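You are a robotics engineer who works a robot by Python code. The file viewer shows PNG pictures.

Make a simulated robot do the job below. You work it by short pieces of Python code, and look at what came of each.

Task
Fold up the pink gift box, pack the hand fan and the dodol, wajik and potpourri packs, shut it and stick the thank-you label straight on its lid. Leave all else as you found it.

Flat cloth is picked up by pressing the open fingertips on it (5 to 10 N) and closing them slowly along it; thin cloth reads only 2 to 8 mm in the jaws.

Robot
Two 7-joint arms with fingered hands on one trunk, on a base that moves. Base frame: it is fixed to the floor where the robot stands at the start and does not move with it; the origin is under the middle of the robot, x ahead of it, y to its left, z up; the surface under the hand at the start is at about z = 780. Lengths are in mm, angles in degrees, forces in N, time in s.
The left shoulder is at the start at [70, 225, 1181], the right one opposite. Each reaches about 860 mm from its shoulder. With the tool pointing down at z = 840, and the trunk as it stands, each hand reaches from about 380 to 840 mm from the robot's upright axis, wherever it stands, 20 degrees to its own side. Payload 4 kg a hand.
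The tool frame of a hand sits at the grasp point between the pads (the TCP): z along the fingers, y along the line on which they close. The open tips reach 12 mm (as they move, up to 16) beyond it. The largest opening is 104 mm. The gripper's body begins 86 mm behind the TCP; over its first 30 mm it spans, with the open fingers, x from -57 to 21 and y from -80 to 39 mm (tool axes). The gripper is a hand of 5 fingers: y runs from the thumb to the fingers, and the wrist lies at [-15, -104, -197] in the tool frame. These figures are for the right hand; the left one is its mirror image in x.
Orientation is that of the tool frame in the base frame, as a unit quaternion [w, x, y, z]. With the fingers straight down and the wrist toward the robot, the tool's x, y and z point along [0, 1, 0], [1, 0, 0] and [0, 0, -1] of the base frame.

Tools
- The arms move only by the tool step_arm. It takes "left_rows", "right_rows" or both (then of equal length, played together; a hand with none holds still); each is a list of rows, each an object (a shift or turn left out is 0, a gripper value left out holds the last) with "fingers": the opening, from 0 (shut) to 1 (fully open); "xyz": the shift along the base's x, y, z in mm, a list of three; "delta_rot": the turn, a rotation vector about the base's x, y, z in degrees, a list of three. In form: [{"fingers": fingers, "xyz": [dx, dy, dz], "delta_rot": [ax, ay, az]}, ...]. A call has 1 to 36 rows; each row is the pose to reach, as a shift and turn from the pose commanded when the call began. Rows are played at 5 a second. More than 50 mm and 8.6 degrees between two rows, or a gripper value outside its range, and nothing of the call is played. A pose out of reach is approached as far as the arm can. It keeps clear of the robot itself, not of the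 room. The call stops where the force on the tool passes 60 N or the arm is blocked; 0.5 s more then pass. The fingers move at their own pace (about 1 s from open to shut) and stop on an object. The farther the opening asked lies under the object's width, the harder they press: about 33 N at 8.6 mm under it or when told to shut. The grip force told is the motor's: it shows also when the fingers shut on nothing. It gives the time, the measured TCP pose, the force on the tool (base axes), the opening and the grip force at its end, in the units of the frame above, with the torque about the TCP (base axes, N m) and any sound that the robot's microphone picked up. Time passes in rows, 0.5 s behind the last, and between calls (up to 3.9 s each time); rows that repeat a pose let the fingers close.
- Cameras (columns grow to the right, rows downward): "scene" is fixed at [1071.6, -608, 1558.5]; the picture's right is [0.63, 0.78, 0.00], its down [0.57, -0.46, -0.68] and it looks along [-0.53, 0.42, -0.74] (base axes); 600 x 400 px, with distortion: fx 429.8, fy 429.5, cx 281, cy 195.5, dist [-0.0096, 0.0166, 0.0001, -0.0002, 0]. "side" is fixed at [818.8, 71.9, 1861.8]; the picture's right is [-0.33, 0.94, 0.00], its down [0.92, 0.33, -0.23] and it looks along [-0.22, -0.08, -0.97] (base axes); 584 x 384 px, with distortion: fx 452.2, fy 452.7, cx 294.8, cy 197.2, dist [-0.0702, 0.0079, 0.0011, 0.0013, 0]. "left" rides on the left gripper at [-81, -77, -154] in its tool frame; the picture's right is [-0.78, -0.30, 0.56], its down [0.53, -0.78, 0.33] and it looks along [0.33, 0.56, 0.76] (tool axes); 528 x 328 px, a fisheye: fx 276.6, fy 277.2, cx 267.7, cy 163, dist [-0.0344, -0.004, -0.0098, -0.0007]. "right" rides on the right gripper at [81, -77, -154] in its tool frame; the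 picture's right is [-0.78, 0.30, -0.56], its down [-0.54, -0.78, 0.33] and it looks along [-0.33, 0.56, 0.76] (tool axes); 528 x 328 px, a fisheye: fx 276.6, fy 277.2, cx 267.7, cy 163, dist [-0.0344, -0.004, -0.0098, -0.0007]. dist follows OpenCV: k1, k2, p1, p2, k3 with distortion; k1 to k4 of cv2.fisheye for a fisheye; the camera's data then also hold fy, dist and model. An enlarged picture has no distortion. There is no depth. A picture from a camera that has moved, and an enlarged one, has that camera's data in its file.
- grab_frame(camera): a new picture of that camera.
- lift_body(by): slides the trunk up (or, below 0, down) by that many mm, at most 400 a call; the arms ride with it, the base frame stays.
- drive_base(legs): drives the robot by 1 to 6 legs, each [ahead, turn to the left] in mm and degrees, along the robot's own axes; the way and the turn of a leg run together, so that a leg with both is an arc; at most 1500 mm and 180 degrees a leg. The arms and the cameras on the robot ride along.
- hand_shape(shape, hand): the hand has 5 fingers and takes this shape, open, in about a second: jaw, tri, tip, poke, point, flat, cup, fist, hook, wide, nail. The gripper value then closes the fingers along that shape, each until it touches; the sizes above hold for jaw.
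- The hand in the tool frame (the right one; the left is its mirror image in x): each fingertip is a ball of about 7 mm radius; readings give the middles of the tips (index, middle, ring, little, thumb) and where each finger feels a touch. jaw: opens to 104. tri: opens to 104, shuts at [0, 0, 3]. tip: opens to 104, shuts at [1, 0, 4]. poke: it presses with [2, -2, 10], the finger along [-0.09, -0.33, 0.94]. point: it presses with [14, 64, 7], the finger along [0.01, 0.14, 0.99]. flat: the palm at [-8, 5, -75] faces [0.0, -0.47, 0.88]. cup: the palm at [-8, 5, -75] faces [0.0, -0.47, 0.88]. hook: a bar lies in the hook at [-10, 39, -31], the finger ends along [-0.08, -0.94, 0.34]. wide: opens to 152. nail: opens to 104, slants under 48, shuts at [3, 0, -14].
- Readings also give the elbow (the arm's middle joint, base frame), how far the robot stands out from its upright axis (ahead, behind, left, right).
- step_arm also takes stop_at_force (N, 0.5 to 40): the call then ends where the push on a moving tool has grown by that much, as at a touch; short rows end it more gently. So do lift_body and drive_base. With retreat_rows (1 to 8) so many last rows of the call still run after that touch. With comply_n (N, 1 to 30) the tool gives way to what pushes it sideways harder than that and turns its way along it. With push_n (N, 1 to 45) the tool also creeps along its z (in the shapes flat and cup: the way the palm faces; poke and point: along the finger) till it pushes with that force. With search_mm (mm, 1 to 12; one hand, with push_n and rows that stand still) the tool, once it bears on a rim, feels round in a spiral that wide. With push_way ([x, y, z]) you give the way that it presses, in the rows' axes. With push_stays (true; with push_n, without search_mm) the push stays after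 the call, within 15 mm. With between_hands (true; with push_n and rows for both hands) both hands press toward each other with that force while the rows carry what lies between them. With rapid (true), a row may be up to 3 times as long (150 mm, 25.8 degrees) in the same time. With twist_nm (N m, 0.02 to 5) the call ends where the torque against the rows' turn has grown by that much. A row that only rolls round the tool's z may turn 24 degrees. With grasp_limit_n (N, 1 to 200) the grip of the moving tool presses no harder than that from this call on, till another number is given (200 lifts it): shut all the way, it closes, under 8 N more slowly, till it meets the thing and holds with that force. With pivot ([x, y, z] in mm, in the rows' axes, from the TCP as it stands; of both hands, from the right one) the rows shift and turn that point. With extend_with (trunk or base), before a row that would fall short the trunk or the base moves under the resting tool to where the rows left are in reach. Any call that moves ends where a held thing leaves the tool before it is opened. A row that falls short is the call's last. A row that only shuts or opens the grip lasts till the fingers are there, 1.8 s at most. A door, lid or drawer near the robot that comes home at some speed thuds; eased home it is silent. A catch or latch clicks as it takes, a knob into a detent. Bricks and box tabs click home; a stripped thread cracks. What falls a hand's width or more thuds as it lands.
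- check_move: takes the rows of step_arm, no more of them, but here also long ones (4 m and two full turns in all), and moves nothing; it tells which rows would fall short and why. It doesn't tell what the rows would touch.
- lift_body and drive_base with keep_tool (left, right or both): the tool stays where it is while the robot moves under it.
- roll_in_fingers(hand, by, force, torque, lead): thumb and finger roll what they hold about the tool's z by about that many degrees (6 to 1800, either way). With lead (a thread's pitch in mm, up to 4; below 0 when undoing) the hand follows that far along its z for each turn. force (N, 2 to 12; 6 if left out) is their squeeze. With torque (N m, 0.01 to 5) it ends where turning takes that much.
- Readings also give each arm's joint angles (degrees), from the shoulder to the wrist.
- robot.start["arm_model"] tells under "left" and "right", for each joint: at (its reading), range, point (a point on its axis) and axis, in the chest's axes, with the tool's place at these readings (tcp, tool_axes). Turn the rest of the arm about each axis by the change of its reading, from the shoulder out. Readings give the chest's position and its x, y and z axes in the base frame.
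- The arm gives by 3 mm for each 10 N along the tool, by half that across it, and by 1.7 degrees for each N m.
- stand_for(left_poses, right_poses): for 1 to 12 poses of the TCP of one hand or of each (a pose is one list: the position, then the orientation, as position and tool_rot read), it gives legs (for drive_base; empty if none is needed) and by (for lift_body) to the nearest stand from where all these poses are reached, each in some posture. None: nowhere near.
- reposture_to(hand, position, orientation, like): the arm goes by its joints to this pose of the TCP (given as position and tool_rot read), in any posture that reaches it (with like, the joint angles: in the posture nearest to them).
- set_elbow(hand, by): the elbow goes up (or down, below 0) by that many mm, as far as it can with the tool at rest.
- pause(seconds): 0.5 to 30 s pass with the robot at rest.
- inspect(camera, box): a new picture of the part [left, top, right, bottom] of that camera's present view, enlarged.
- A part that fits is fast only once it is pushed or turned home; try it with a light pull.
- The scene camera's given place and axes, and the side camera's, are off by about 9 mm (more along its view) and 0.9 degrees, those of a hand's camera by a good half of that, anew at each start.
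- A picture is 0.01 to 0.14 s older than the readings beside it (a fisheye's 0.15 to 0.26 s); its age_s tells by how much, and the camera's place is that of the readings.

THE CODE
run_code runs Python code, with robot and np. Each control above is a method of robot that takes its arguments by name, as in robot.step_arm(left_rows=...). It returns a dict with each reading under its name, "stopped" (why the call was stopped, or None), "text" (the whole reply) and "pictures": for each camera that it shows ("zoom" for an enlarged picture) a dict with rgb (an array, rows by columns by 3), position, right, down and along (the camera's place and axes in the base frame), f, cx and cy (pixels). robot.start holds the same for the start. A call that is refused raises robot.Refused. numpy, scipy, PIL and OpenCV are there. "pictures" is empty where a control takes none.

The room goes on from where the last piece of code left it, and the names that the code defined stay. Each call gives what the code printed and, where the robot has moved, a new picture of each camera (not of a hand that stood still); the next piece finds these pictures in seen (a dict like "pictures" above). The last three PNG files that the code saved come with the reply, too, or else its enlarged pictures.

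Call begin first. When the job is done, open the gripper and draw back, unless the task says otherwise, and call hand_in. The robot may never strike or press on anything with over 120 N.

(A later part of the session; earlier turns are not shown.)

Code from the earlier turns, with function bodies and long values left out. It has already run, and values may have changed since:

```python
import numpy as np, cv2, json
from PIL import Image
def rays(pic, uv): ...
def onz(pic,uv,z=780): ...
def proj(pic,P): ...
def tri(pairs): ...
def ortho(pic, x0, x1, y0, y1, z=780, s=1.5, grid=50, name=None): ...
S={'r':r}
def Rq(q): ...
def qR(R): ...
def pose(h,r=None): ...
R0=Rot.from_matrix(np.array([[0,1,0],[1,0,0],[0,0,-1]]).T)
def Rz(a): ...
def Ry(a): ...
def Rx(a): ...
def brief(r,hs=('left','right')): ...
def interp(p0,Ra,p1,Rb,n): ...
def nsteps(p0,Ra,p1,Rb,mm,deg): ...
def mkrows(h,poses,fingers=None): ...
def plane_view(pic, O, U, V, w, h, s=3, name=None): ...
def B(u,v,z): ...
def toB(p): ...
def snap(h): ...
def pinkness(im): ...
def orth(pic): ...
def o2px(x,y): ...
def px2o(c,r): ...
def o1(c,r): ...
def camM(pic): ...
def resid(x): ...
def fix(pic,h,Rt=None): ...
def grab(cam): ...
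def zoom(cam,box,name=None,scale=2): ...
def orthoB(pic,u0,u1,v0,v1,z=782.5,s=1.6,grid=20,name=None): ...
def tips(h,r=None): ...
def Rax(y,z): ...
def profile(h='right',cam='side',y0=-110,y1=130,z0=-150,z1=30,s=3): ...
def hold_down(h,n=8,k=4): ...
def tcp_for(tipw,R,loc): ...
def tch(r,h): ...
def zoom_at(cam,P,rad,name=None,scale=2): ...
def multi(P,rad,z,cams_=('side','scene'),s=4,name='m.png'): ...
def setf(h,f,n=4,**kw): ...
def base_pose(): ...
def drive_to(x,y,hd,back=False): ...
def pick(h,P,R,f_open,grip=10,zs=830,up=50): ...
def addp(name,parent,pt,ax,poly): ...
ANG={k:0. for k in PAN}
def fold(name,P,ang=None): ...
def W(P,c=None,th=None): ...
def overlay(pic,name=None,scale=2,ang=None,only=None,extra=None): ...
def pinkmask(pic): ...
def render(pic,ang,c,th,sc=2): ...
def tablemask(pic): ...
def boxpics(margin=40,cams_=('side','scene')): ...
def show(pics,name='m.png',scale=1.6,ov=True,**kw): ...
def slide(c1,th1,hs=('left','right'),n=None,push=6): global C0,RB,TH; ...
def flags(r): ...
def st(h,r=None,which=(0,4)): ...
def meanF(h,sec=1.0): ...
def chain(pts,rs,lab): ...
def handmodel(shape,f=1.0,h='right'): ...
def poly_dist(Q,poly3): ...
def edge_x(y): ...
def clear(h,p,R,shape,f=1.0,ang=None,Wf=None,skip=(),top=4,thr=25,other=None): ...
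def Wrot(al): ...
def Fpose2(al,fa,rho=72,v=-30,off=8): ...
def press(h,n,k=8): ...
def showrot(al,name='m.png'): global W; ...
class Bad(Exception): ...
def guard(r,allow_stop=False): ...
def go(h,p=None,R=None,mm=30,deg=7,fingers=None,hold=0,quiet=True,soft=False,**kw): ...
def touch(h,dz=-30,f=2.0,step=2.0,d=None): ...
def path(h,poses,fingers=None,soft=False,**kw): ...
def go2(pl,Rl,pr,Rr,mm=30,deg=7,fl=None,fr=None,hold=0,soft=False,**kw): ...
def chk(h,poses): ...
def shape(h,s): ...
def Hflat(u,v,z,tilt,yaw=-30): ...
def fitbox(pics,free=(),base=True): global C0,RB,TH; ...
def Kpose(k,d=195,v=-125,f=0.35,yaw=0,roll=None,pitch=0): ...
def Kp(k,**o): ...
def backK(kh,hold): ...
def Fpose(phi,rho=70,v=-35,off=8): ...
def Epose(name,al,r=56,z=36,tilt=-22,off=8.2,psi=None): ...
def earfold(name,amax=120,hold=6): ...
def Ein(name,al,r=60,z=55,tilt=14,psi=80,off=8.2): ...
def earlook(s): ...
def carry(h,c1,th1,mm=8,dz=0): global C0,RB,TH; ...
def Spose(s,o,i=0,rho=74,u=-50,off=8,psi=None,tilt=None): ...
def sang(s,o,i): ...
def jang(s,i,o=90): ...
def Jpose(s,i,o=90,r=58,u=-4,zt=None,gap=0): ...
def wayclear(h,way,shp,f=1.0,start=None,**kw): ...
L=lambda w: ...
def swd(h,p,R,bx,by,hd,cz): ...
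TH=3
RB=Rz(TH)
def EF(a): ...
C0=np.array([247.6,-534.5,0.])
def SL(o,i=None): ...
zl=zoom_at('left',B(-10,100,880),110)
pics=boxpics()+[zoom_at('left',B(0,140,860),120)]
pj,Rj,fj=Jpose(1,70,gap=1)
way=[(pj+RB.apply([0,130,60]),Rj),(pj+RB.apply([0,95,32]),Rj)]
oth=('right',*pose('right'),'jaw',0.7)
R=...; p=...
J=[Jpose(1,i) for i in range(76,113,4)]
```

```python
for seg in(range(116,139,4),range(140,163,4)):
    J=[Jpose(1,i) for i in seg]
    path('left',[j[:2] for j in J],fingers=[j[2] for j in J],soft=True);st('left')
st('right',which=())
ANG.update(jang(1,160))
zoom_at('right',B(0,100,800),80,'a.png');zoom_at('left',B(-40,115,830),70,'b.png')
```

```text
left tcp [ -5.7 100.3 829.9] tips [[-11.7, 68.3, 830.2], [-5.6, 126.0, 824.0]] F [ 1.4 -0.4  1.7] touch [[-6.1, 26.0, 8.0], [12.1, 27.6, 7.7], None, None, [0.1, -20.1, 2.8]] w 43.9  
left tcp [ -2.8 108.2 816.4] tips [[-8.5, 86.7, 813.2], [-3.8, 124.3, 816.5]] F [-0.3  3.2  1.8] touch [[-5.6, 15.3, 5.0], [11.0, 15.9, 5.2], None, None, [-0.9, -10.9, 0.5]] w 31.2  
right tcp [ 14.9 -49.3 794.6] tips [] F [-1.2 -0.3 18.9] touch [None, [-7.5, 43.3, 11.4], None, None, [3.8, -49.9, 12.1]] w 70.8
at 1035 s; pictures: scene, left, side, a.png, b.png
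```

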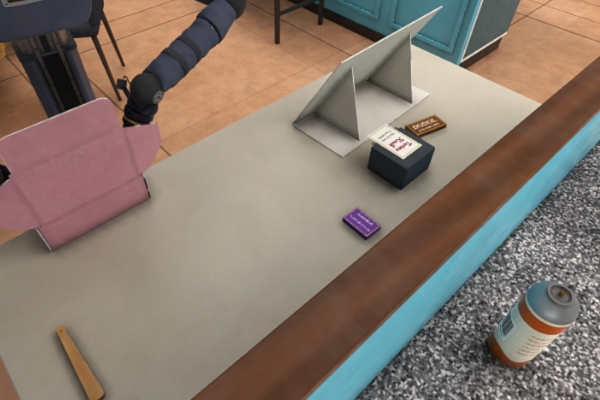

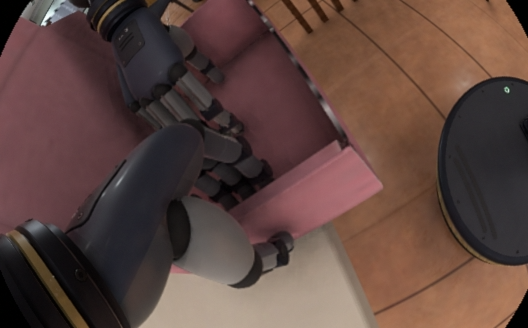

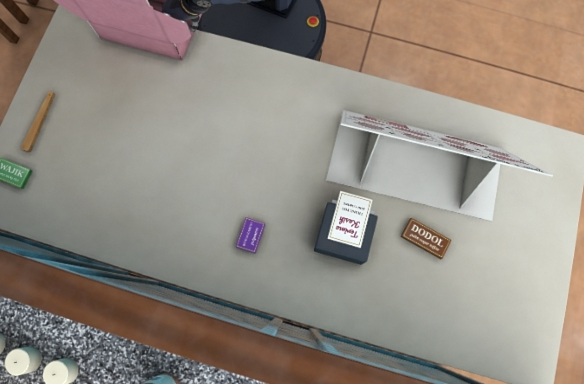

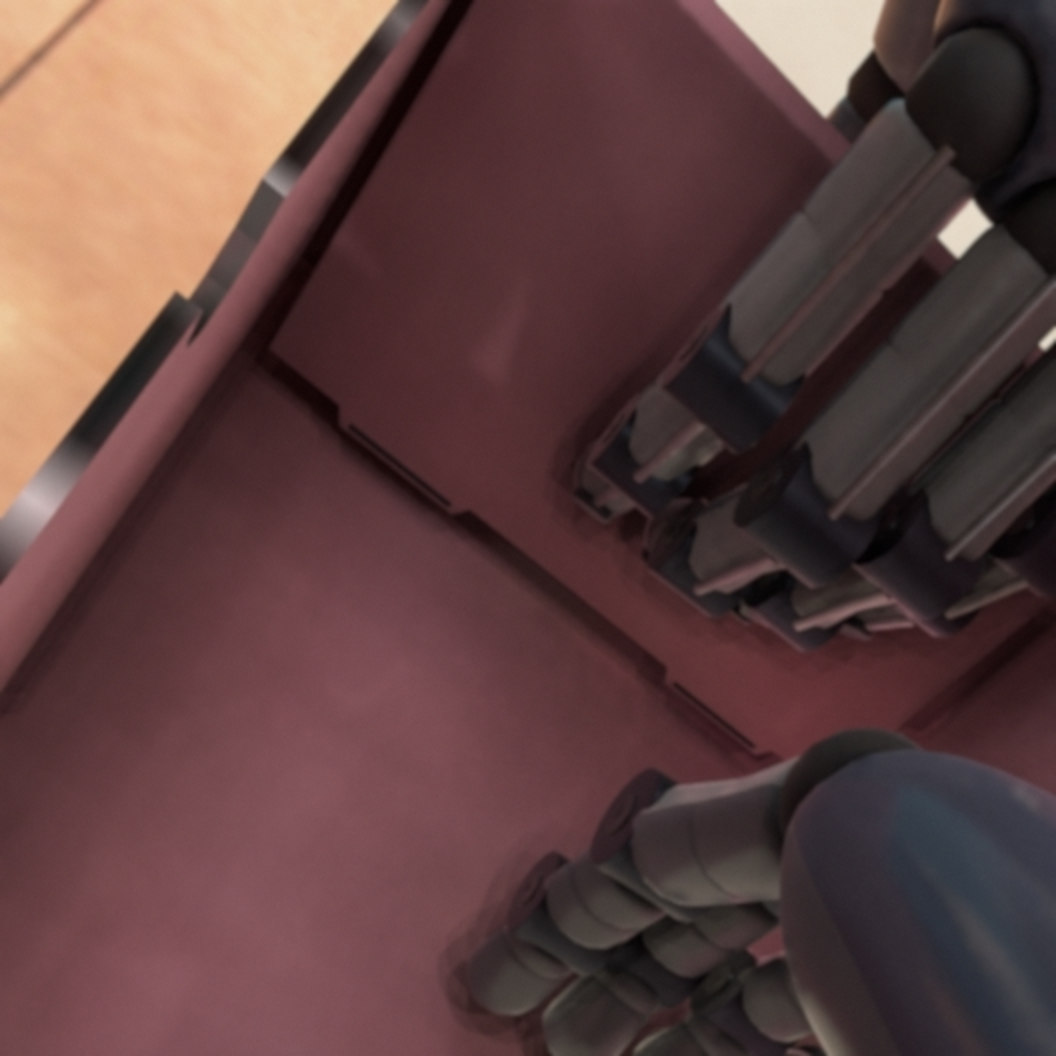

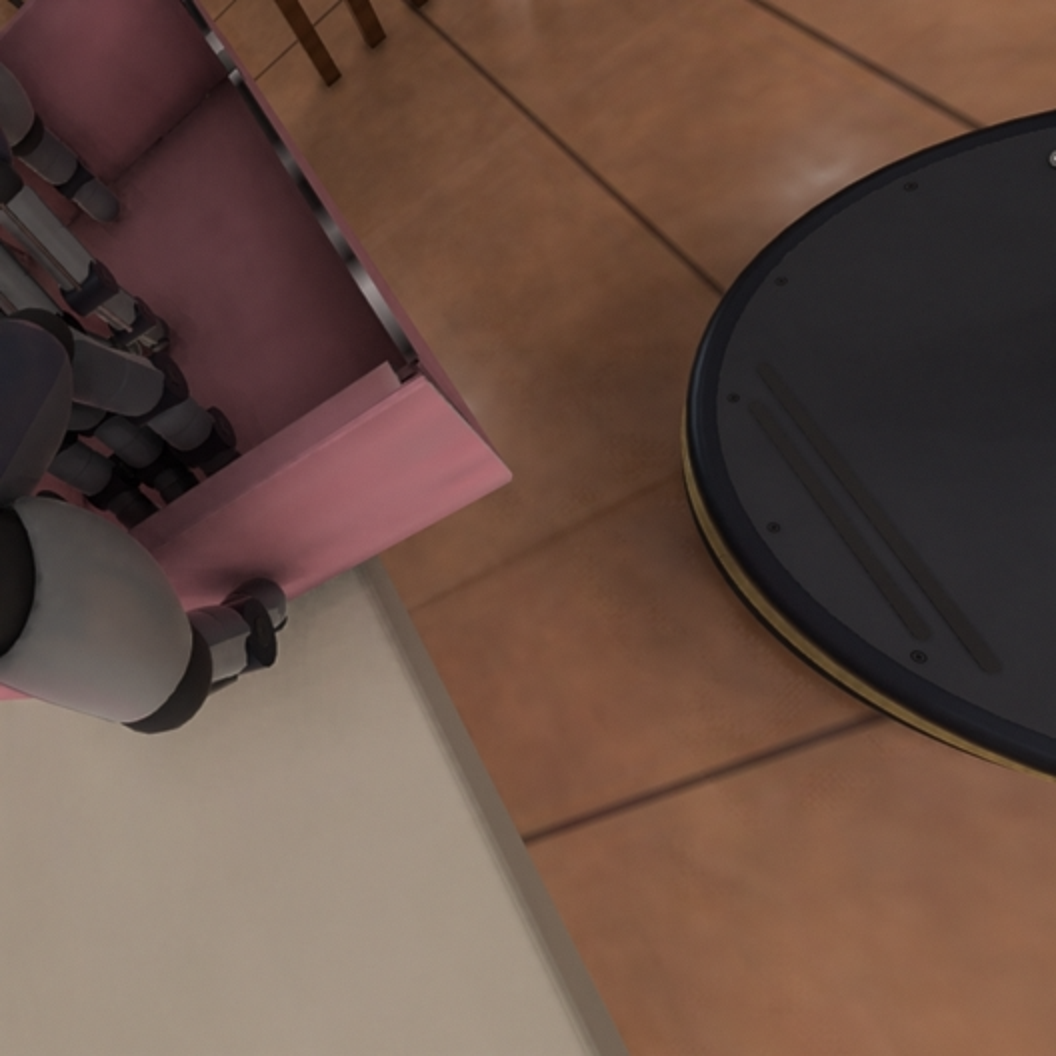

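```python
J=[Jpose(1,i) for i in (163,166,169,172,175,178,180,180,180,180)]
fs=[max(0.02,j[2]-0.08) for j in J]
path('left',[(j[0]+RB.apply([0,-2,2.5+0.3*k]),j[1]) for k,j in enumerate(J)],fingers=fs,soft=True,grasp_limit_n=24);st('left');print(S['r']['left_gripper_force'])
print(meanF('left',2),flags(S['r']));st('left');st('right',which=())
zoom_at('right',B(0,100,800),80,'a.png')
```

```text
left tcp [ -3.8 112.4 817.8] tips [[-11.3, 94.5, 812.2], [-4.1, 125.7, 818.1]] F [ 2.6 -4.3  2. ] touch [[-6.8, 15.4, 4.9], [12.2, 17.1, 7.9], [26.9, 14.8, 0.5], None, [0.3, -7.3, 0.5]] w 22.4  
23.9
[ 2.97 -4.38  2.07] []
left tcp [ -2.4 112.9 817.6] tips [[-8.7, 95.8, 812.0], [-2.7, 123.7, 818.6]] F [ 4.  -3.9  1.8] touch [[-6.0, 14.0, 4.3], [11.1, 14.3, 5.5], [26.4, 12.3, 1.0], None, [0.3, -7.1, 1.9]] w 21.2  
right tcp [ 15.1 -49.3 794.5] tips [] F [-1.   0.2 19.6] touch [None, [-8.7, 43.7, 11.5], None, None, [3.9, -50.4, 10.8]] w 70.3
at 1039 s; pictures: scene, left, side, a.png
```

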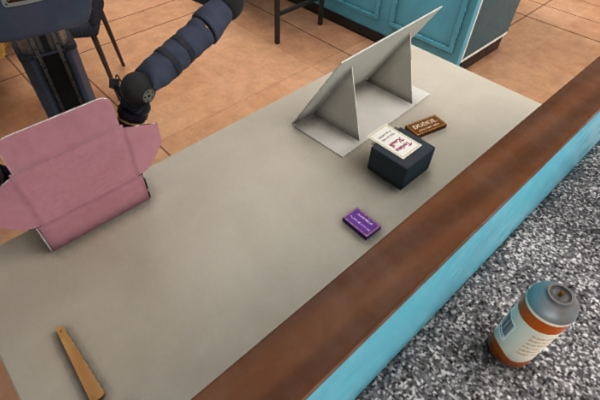

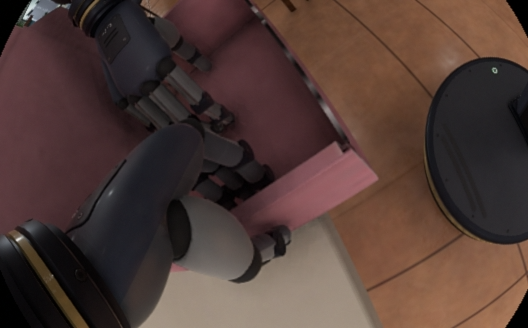

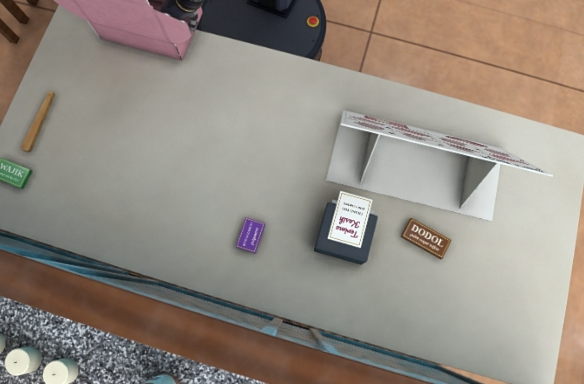

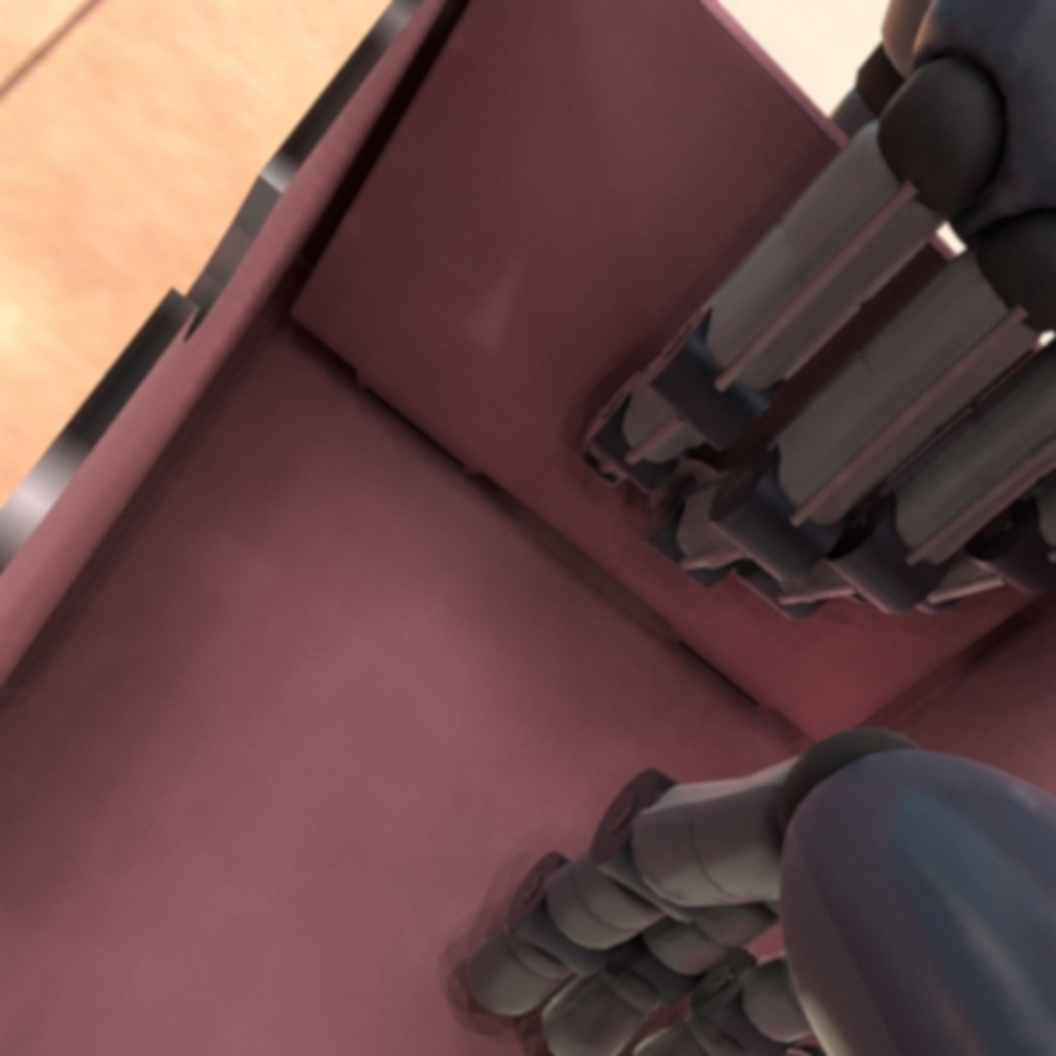

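```python
rows=[{'xyz':[0.3*k,0,0.7*k]} for k in range(1,4)]+[{'xyz':[1,0,2.1],'fingers':0.0}]*5
r=robot.step_arm(left_rows=rows,grasp_limit_n=30);S['r']=r;st('left');print(r['left_gripper_force'])
print(meanF('left',2),flags(S['r']));st('left')
zoom_at('right',B(0,100,800),80,'a.png')
```

```text
left tcp [ -4.7 115.7 816.6] tips [[-11.1, 103.0, 811.9], [-5.9, 121.3, 816.5]] F [ 0.4  2.2 -0.2] touch [[-6.5, 7.6, 3.9], [9.8, 8.8, 4.5], [27.2, 8.2, -0.2], None, [-1.1, -1.8, 0.0]] w 10.7  ['heard: click, click']
29.8
[0.81 2.38 0.05] []
left tcp [ -5.1 115.5 816.6] tips [[-10.0, 103.7, 811.3], [-5.1, 121.3, 815.6]] F [ 0.4  2.7 -0.6] touch [[-5.6, 7.5, 3.4], [11.0, 8.4, 4.4], [26.9, 7.7, -0.7], None, [0.1, -1.7, 1.8]] w 9.8
at 1045 s; pictures: scene, left, side, a.png
```

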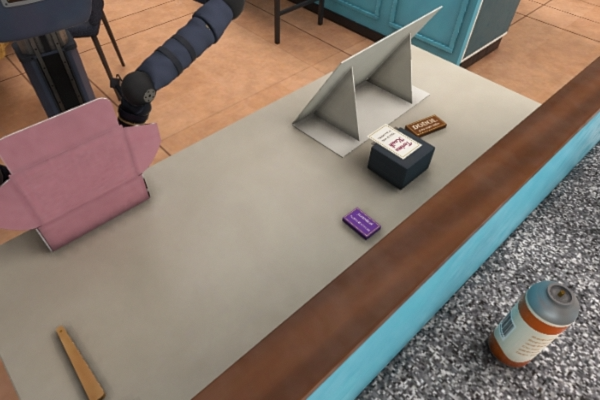

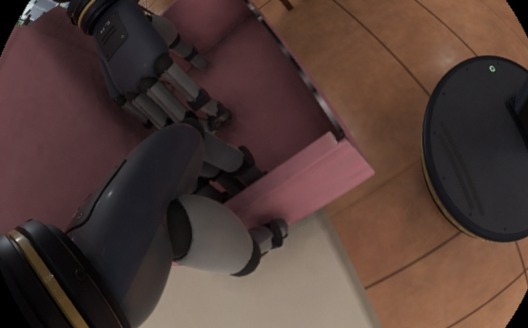

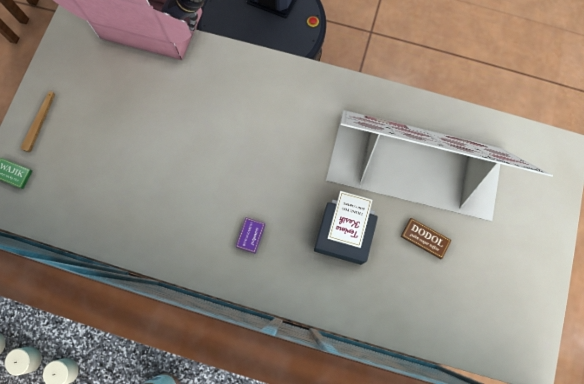

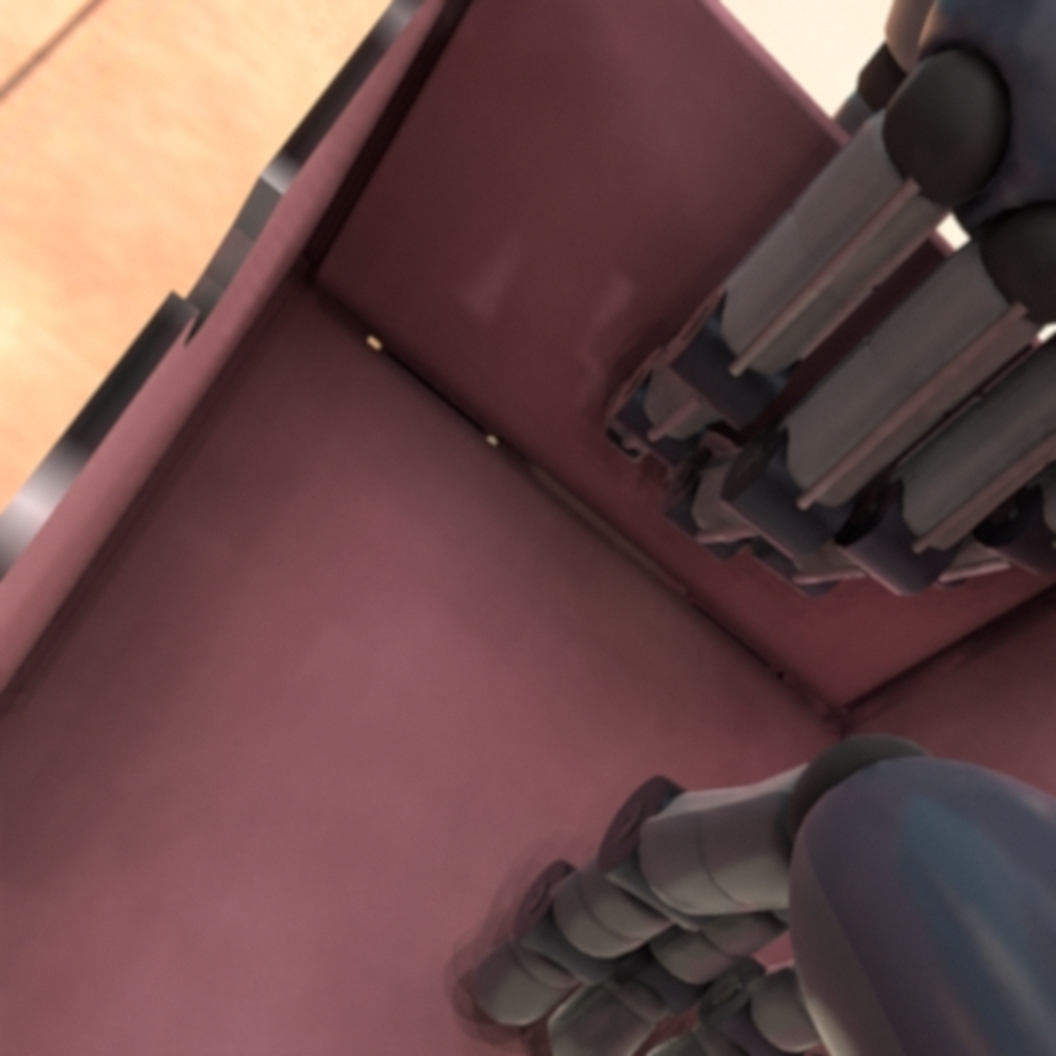

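```python
meanF('left',4)
r=robot.step_arm(left_rows=[{'xyz':[0,-1,0],'fingers':f} for f in(0.06,0.12,0.2,0.3,0.4,0.4)]);S['r']=r;st('left')
ANG.update(oL=90,sL=90,iL=90,eFL=90,eKL=90,eKR=90)
zr=zoom_at('right',B(0,100,800),80,'a.png')
p,R=pose('right');go('right',p+[0,0,20],R,mm=8);go('right',B(0,-60,915),R,mm=20)
pics=boxpics()+[zoom_at('right',B(0,0,820),140)];fitbox(pics,free=['K','lid']);show(pics,scale=1.0)
```

```text
left tcp [ -5.4 114.7 817.6] tips [[-11.3, 87.0, 809.4], [-5.3, 143.2, 819.0]] F [-0.3 -0.2  0.4] touch None w 41.1  ['heard: click, click']
C0 [ 247.36 -537.94] TH 2.2 {'K': 89.8, 'lid': -3.0}
at 1055 s; pictures: scene, right, left, side, a.png, m.png
```

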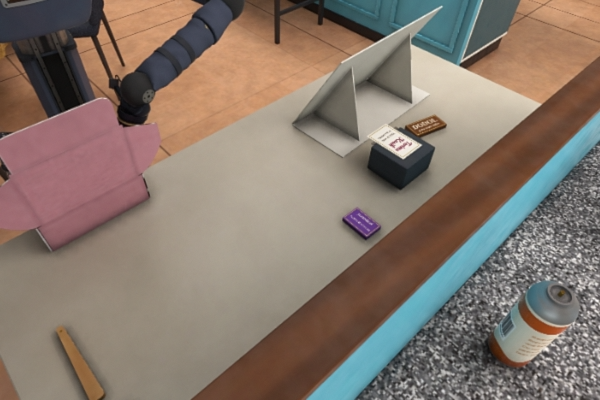

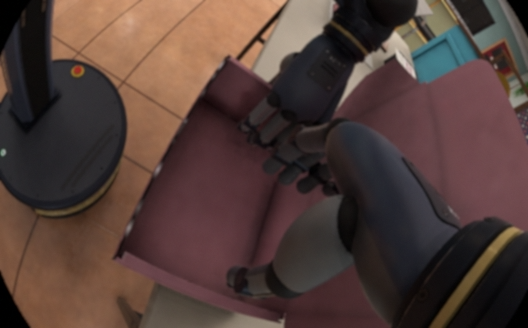

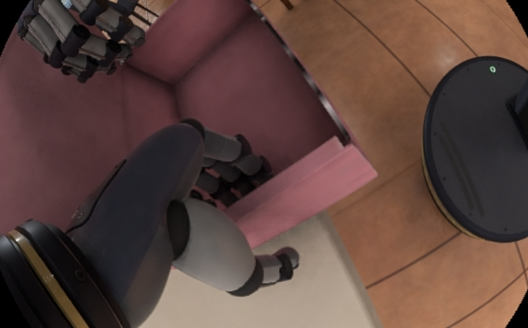

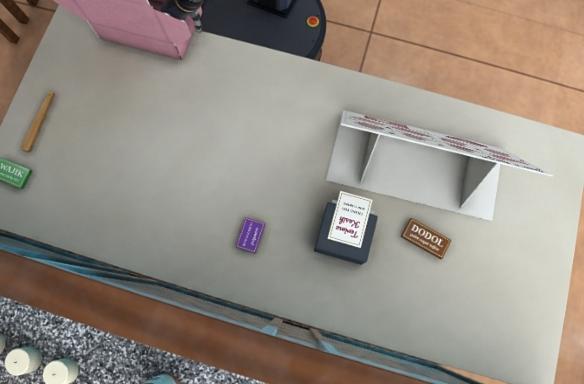

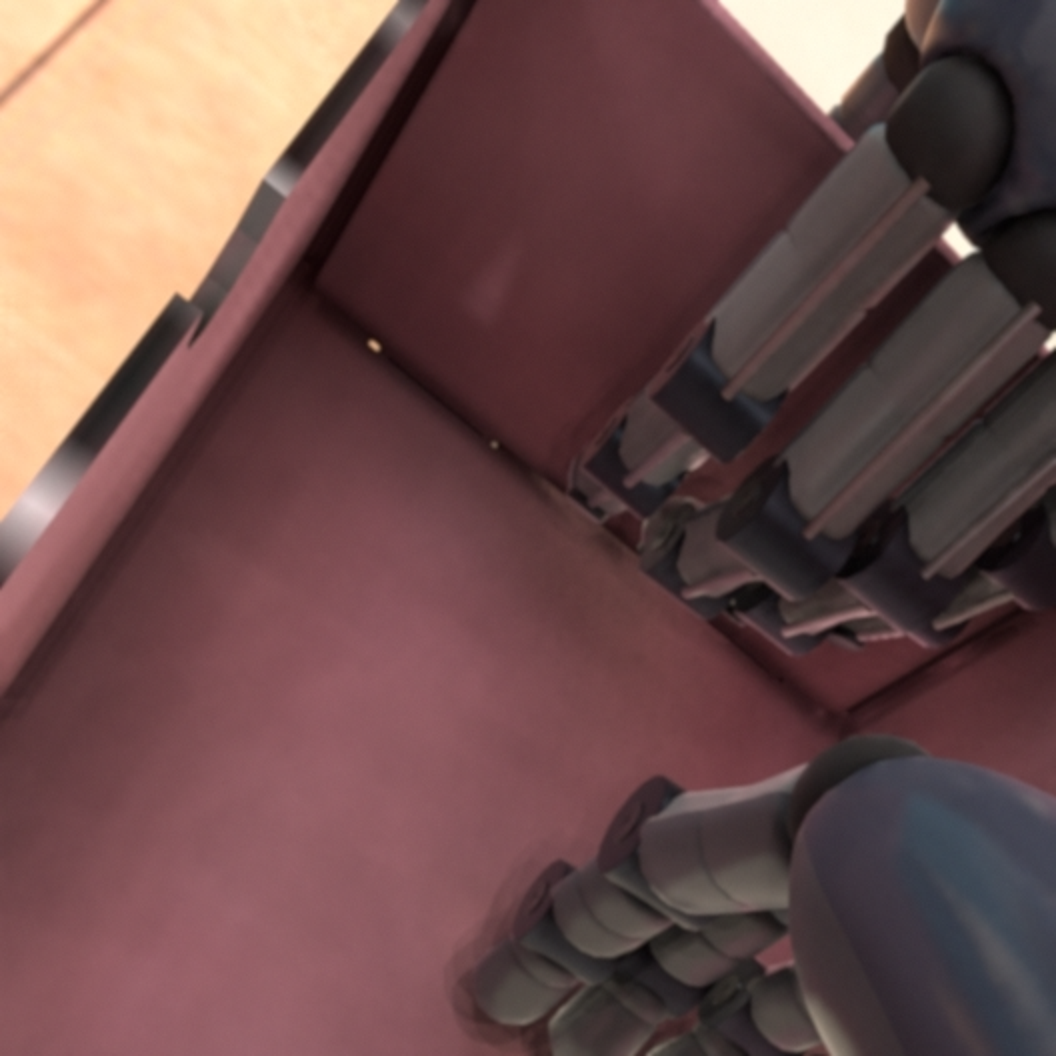

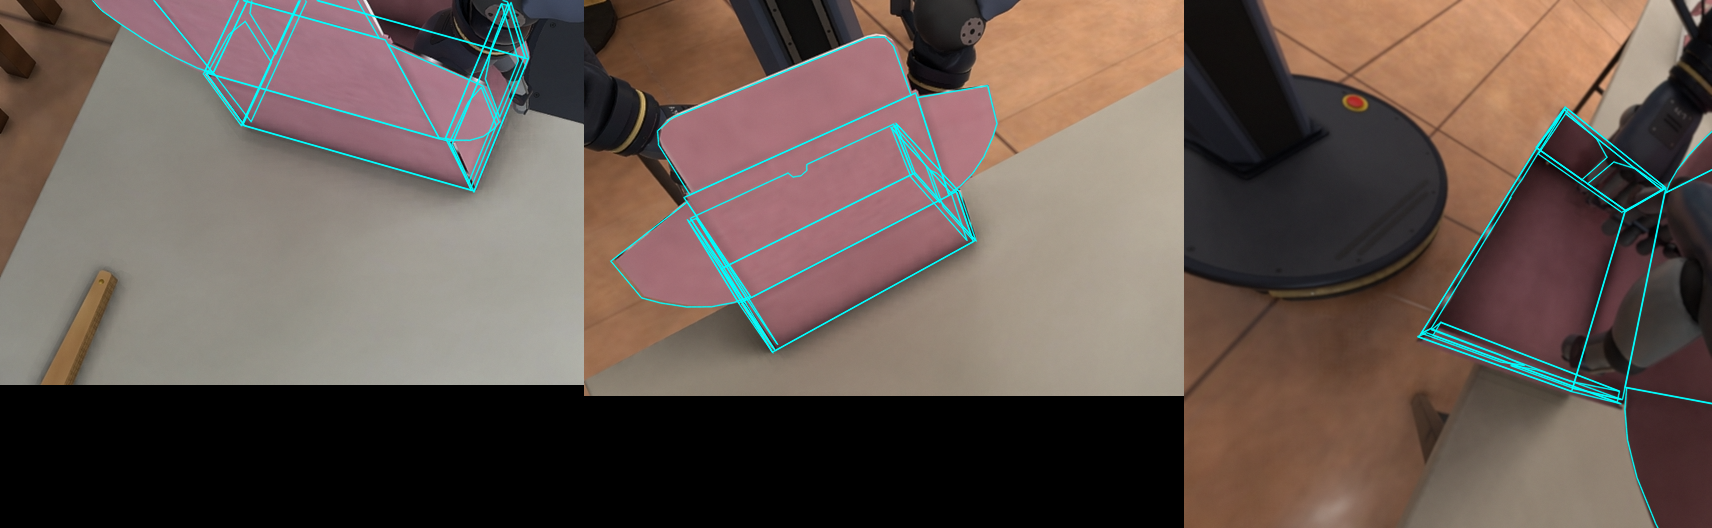

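```python
Rr=RB*Rz(90)*R0;Rl=RB*Rz(-90)*R0
go('right',B(6,-118,905),Rr,fingers=0.4)
go2(B(6,118,822),Rl,B(6,-118,822),Rr,mm=12,deg=3,fl=0.4,fr=0.4);st('left');st('right')
for f,n in((0.25,2),(0.12,2),(0.0,4)):
    r=robot.step_arm(left_rows=[{'fingers':f}]*n,right_rows=[{'fingers':f}]*n,grasp_limit_n=12);S['r']=r
st('left');st('right')
def carry2(c1,th1,dz=4,mm=8):
    global C0,TH,RB
    c1=np.array([c1[0],c1[1],0.]);n=int(max(4,np.linalg.norm(c1-C0)/mm,abs(th1-TH)/1.5));out={}
    for h in('left','right'):
        p,R=pose(h);ps=[(p+[0,0,dz/2],R),(p+[0,0,dz],R)]
        for i in range(1,n+1):
            t=i/n;Q=Rz((th1-TH)*t);ps.append((C0+(c1-C0)*t+Q.apply(p-C0)+[0,0,dz],Q*R))
        ps+=[(ps[-1][0]-[0,0,dz*k],ps[-1][1]) for k in(.4,.8,1.05)]
        out[h+'_rows']=mkrows(h,ps)
    t=robot.check_move(**out)['text'];print(t[:200])
    if 'short' in t: return
    r=robot.step_arm(**out);S['r']=r;C0=c1;TH=th1;RB=Rz(TH);st('left');st('right')
carry2([335,-470],3.0)
```

```text
left tcp [  7.  119.9 823.9] tips [[1.1, 91.3, 820.2], [7.0, 148.3, 820.8]] F [ 0.5  0.2 -0.5] touch None w 41.1  
right tcp [   4.6 -117.9  821.3] tips [[-2.1, -92.0, 816.8], [5.4, -147.2, 818.5]] F [-0.3  0.3  0. ] touch None w 41.4  
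left tcp [  6.8 119.6 823.8] tips [[1.0, 110.1, 820.0], [6.3, 129.5, 822.3]] F [ 0.5  0.5 -0.2] touch [[-6.3, 5.1, 3.0], [10.8, 5.4, 4.1], [26.5, 5.7, -0.1], [42.3, 4.6, -11.9], [-0.7, -5.1, 1.9]] w 9.7  
right tcp [   4.8 -117.6  821.3] tips [[-0.6, -107.7, 818.2], [5.1, -127.8, 819.4]] F [-0.2 -0.6  0.8] touch [[5.2, 4.7, 2.7], [-10.6, 4.6, 3.1], [-26.7, 4.6, 0.0], [-43.1, 4.9, -11.6], [-0.8, -4.3, 2.0]] w 10.8  
every row is in reach
left fingertips at the last pose, as now bent (base frame): [[329.0, -362.0, 821.0], [346.0, -361.0, 820.0], [362.0, -360.0, 824.0], [378.0, -358.0, 836.0], [333.0, -341.0, 822.0
left tcp [  6.6 119.4 827.1] tips [[0.9, 109.9, 823.3], [6.9, 129.9, 824.6]] F [1.5 1.1 6.9] touch [[-5.3, 5.1, 2.7], [10.9, 3.4, 2.6], [27.7, 3.9, -0.6], [42.8, 4.3, -12.3], [-0.1, -5.4, 2.1]] w 9.1  
right tcp [   5.1 -117.   822.8] tips [[-0.3, -107.1, 819.7], [5.4, -127.2, 820.9]] F [ 0.1 -1.5  3. ] touch [[4.9, 4.9, 2.6], [-10.5, 4.9, 1.8], [-27.3, 4.8, -0.1], [-43.7, 5.5, -11.4], [0.1, -5.3, 1.6]] w 9.4
at 1067 s; pictures: scene, right, left, side
```

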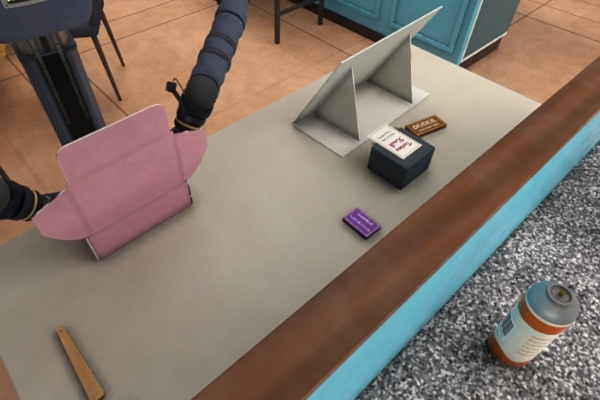

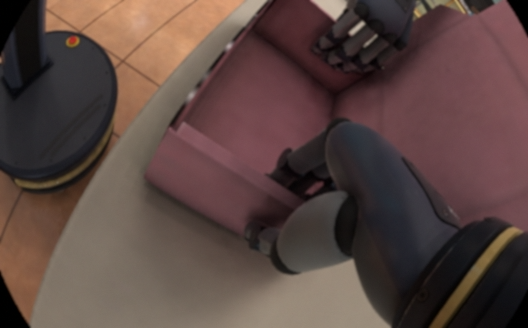

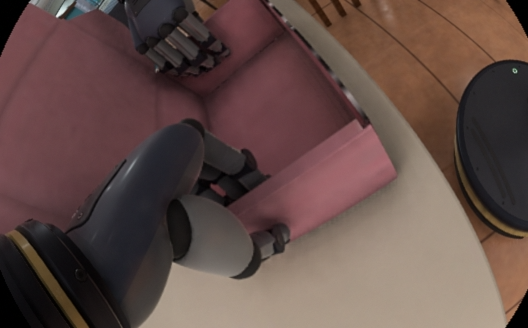

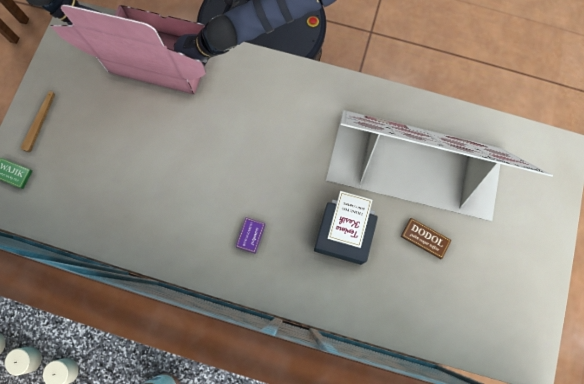

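```python
r=robot.step_arm(left_rows=[{'xyz':[0,0,2.5],'fingers':f} for f in(0.1,0.2,0.3,0.4,0.4)],right_rows=[{'xyz':[0,0,1],'fingers':f} for f in(0.1,0.2,0.3,0.4,0.4)]);S['r']=r;st('left');st('right')
go2(B(-10,118,930),pose('left')[1],B(-10,-118,930),pose('right')[1],mm=20)
pics=boxpics()+[zoom_at('right',B(0,0,820),130),zoom_at('left',B(0,0,820),130)];fitbox(pics,free=['K','lid','F']);show(pics[:2],scale=1.5)
show(pics[2:],'m1.png',scale=1.5,ov=False)
```

```text
left tcp [  6.5 117.9 825.2] tips [[0.0, 89.4, 821.2], [7.6, 146.7, 822.8]] F [ 0.  -1.2  0.7] touch None w 40.3  
right tcp [   5.3 -117.1  822.7] tips [[-0.6, -89.4, 819.0], [5.3, -146.4, 819.6]] F [ 0.5  0.5 -0.1] touch None w 39.7  
C0 [ 330.6 -468.4] TH 3.5 {'K': 88.4, 'lid': -1.1, 'F': 89.5}
at 1071 s; pictures: scene, right, left, side, m.png, m1.png
```

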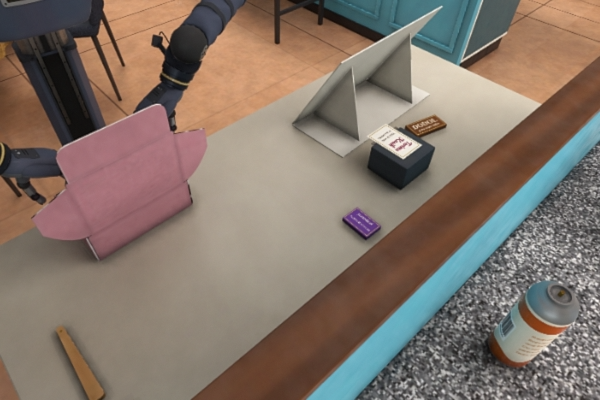

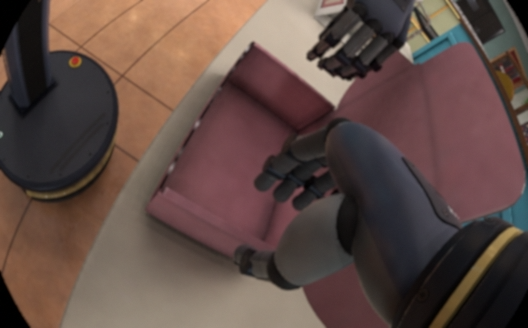

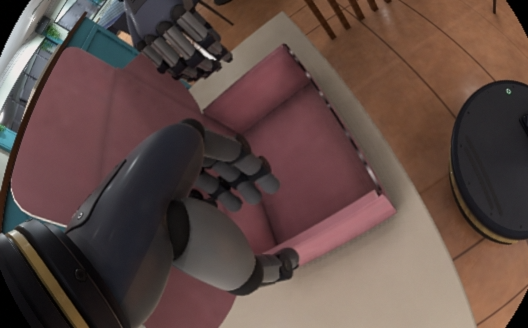

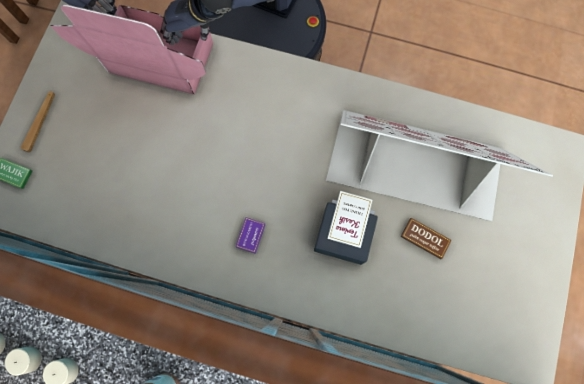

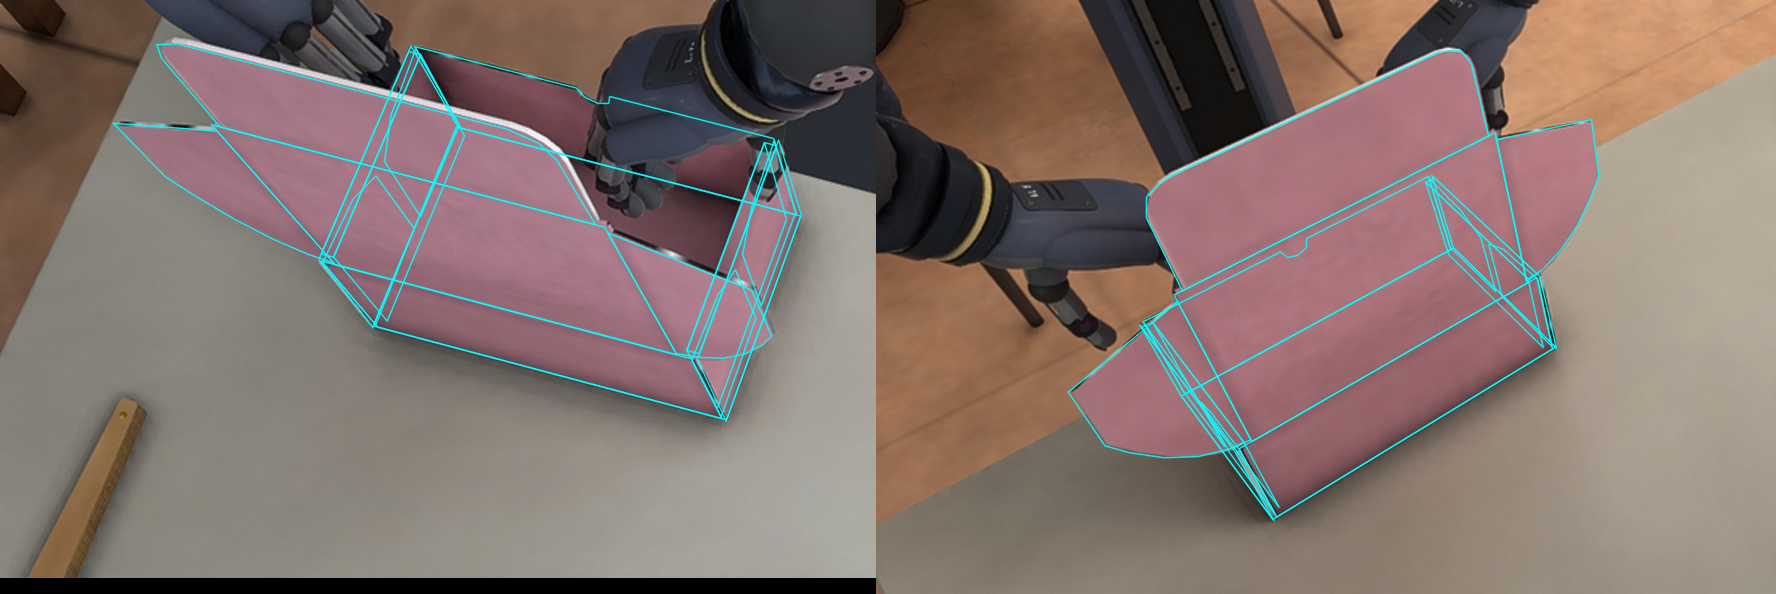

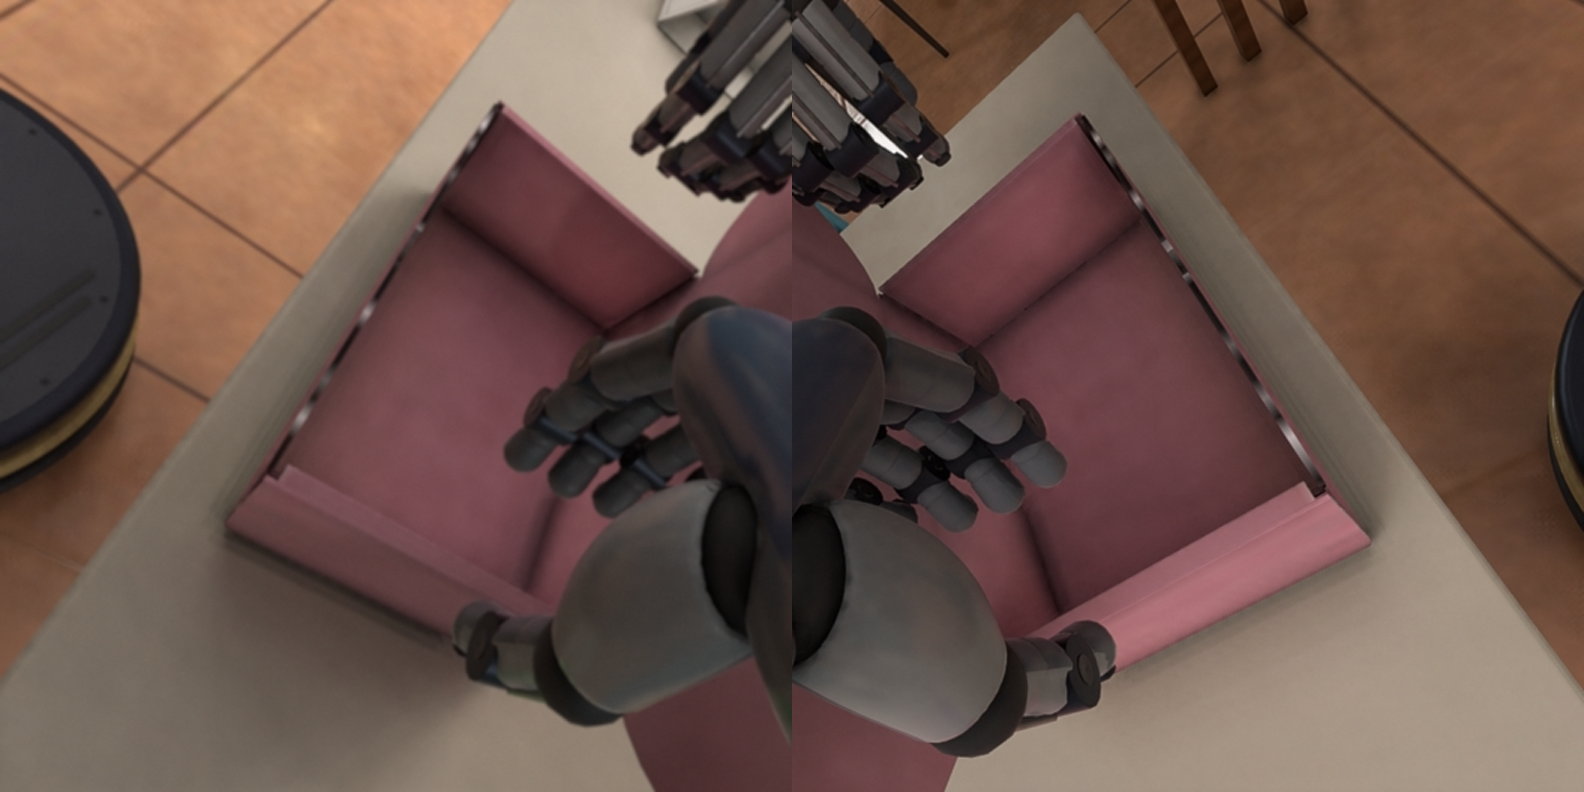

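```python
def top2(P,rad,z,name,s=3):
    ims=[]
    for c in('side','scene'):
        try:
            pz=zoom_at(c,[P[0],P[1],z],rad);ims.append(ortho(pz,P[0]-rad,P[0]+rad,P[1]-rad,P[1]+rad,z=z,s=s,grid=20))
        except Exception as e: print(c,e)
    Image.fromarray(np.hstack(ims)).save(name)
```

```text
at 1071 s; pictures: none, as the robot has not moved
```

```python
zf=multi([605,-696,790],110,790,s=3,name='a.png')
zw=multi([758,-700,793],80,793,s=4,name='b.png')
zd=multi([565,315,795],90,795,s=4,name='c.png')
```

```text
at 1071 s; pictures: a.png, b.png, c.png
```

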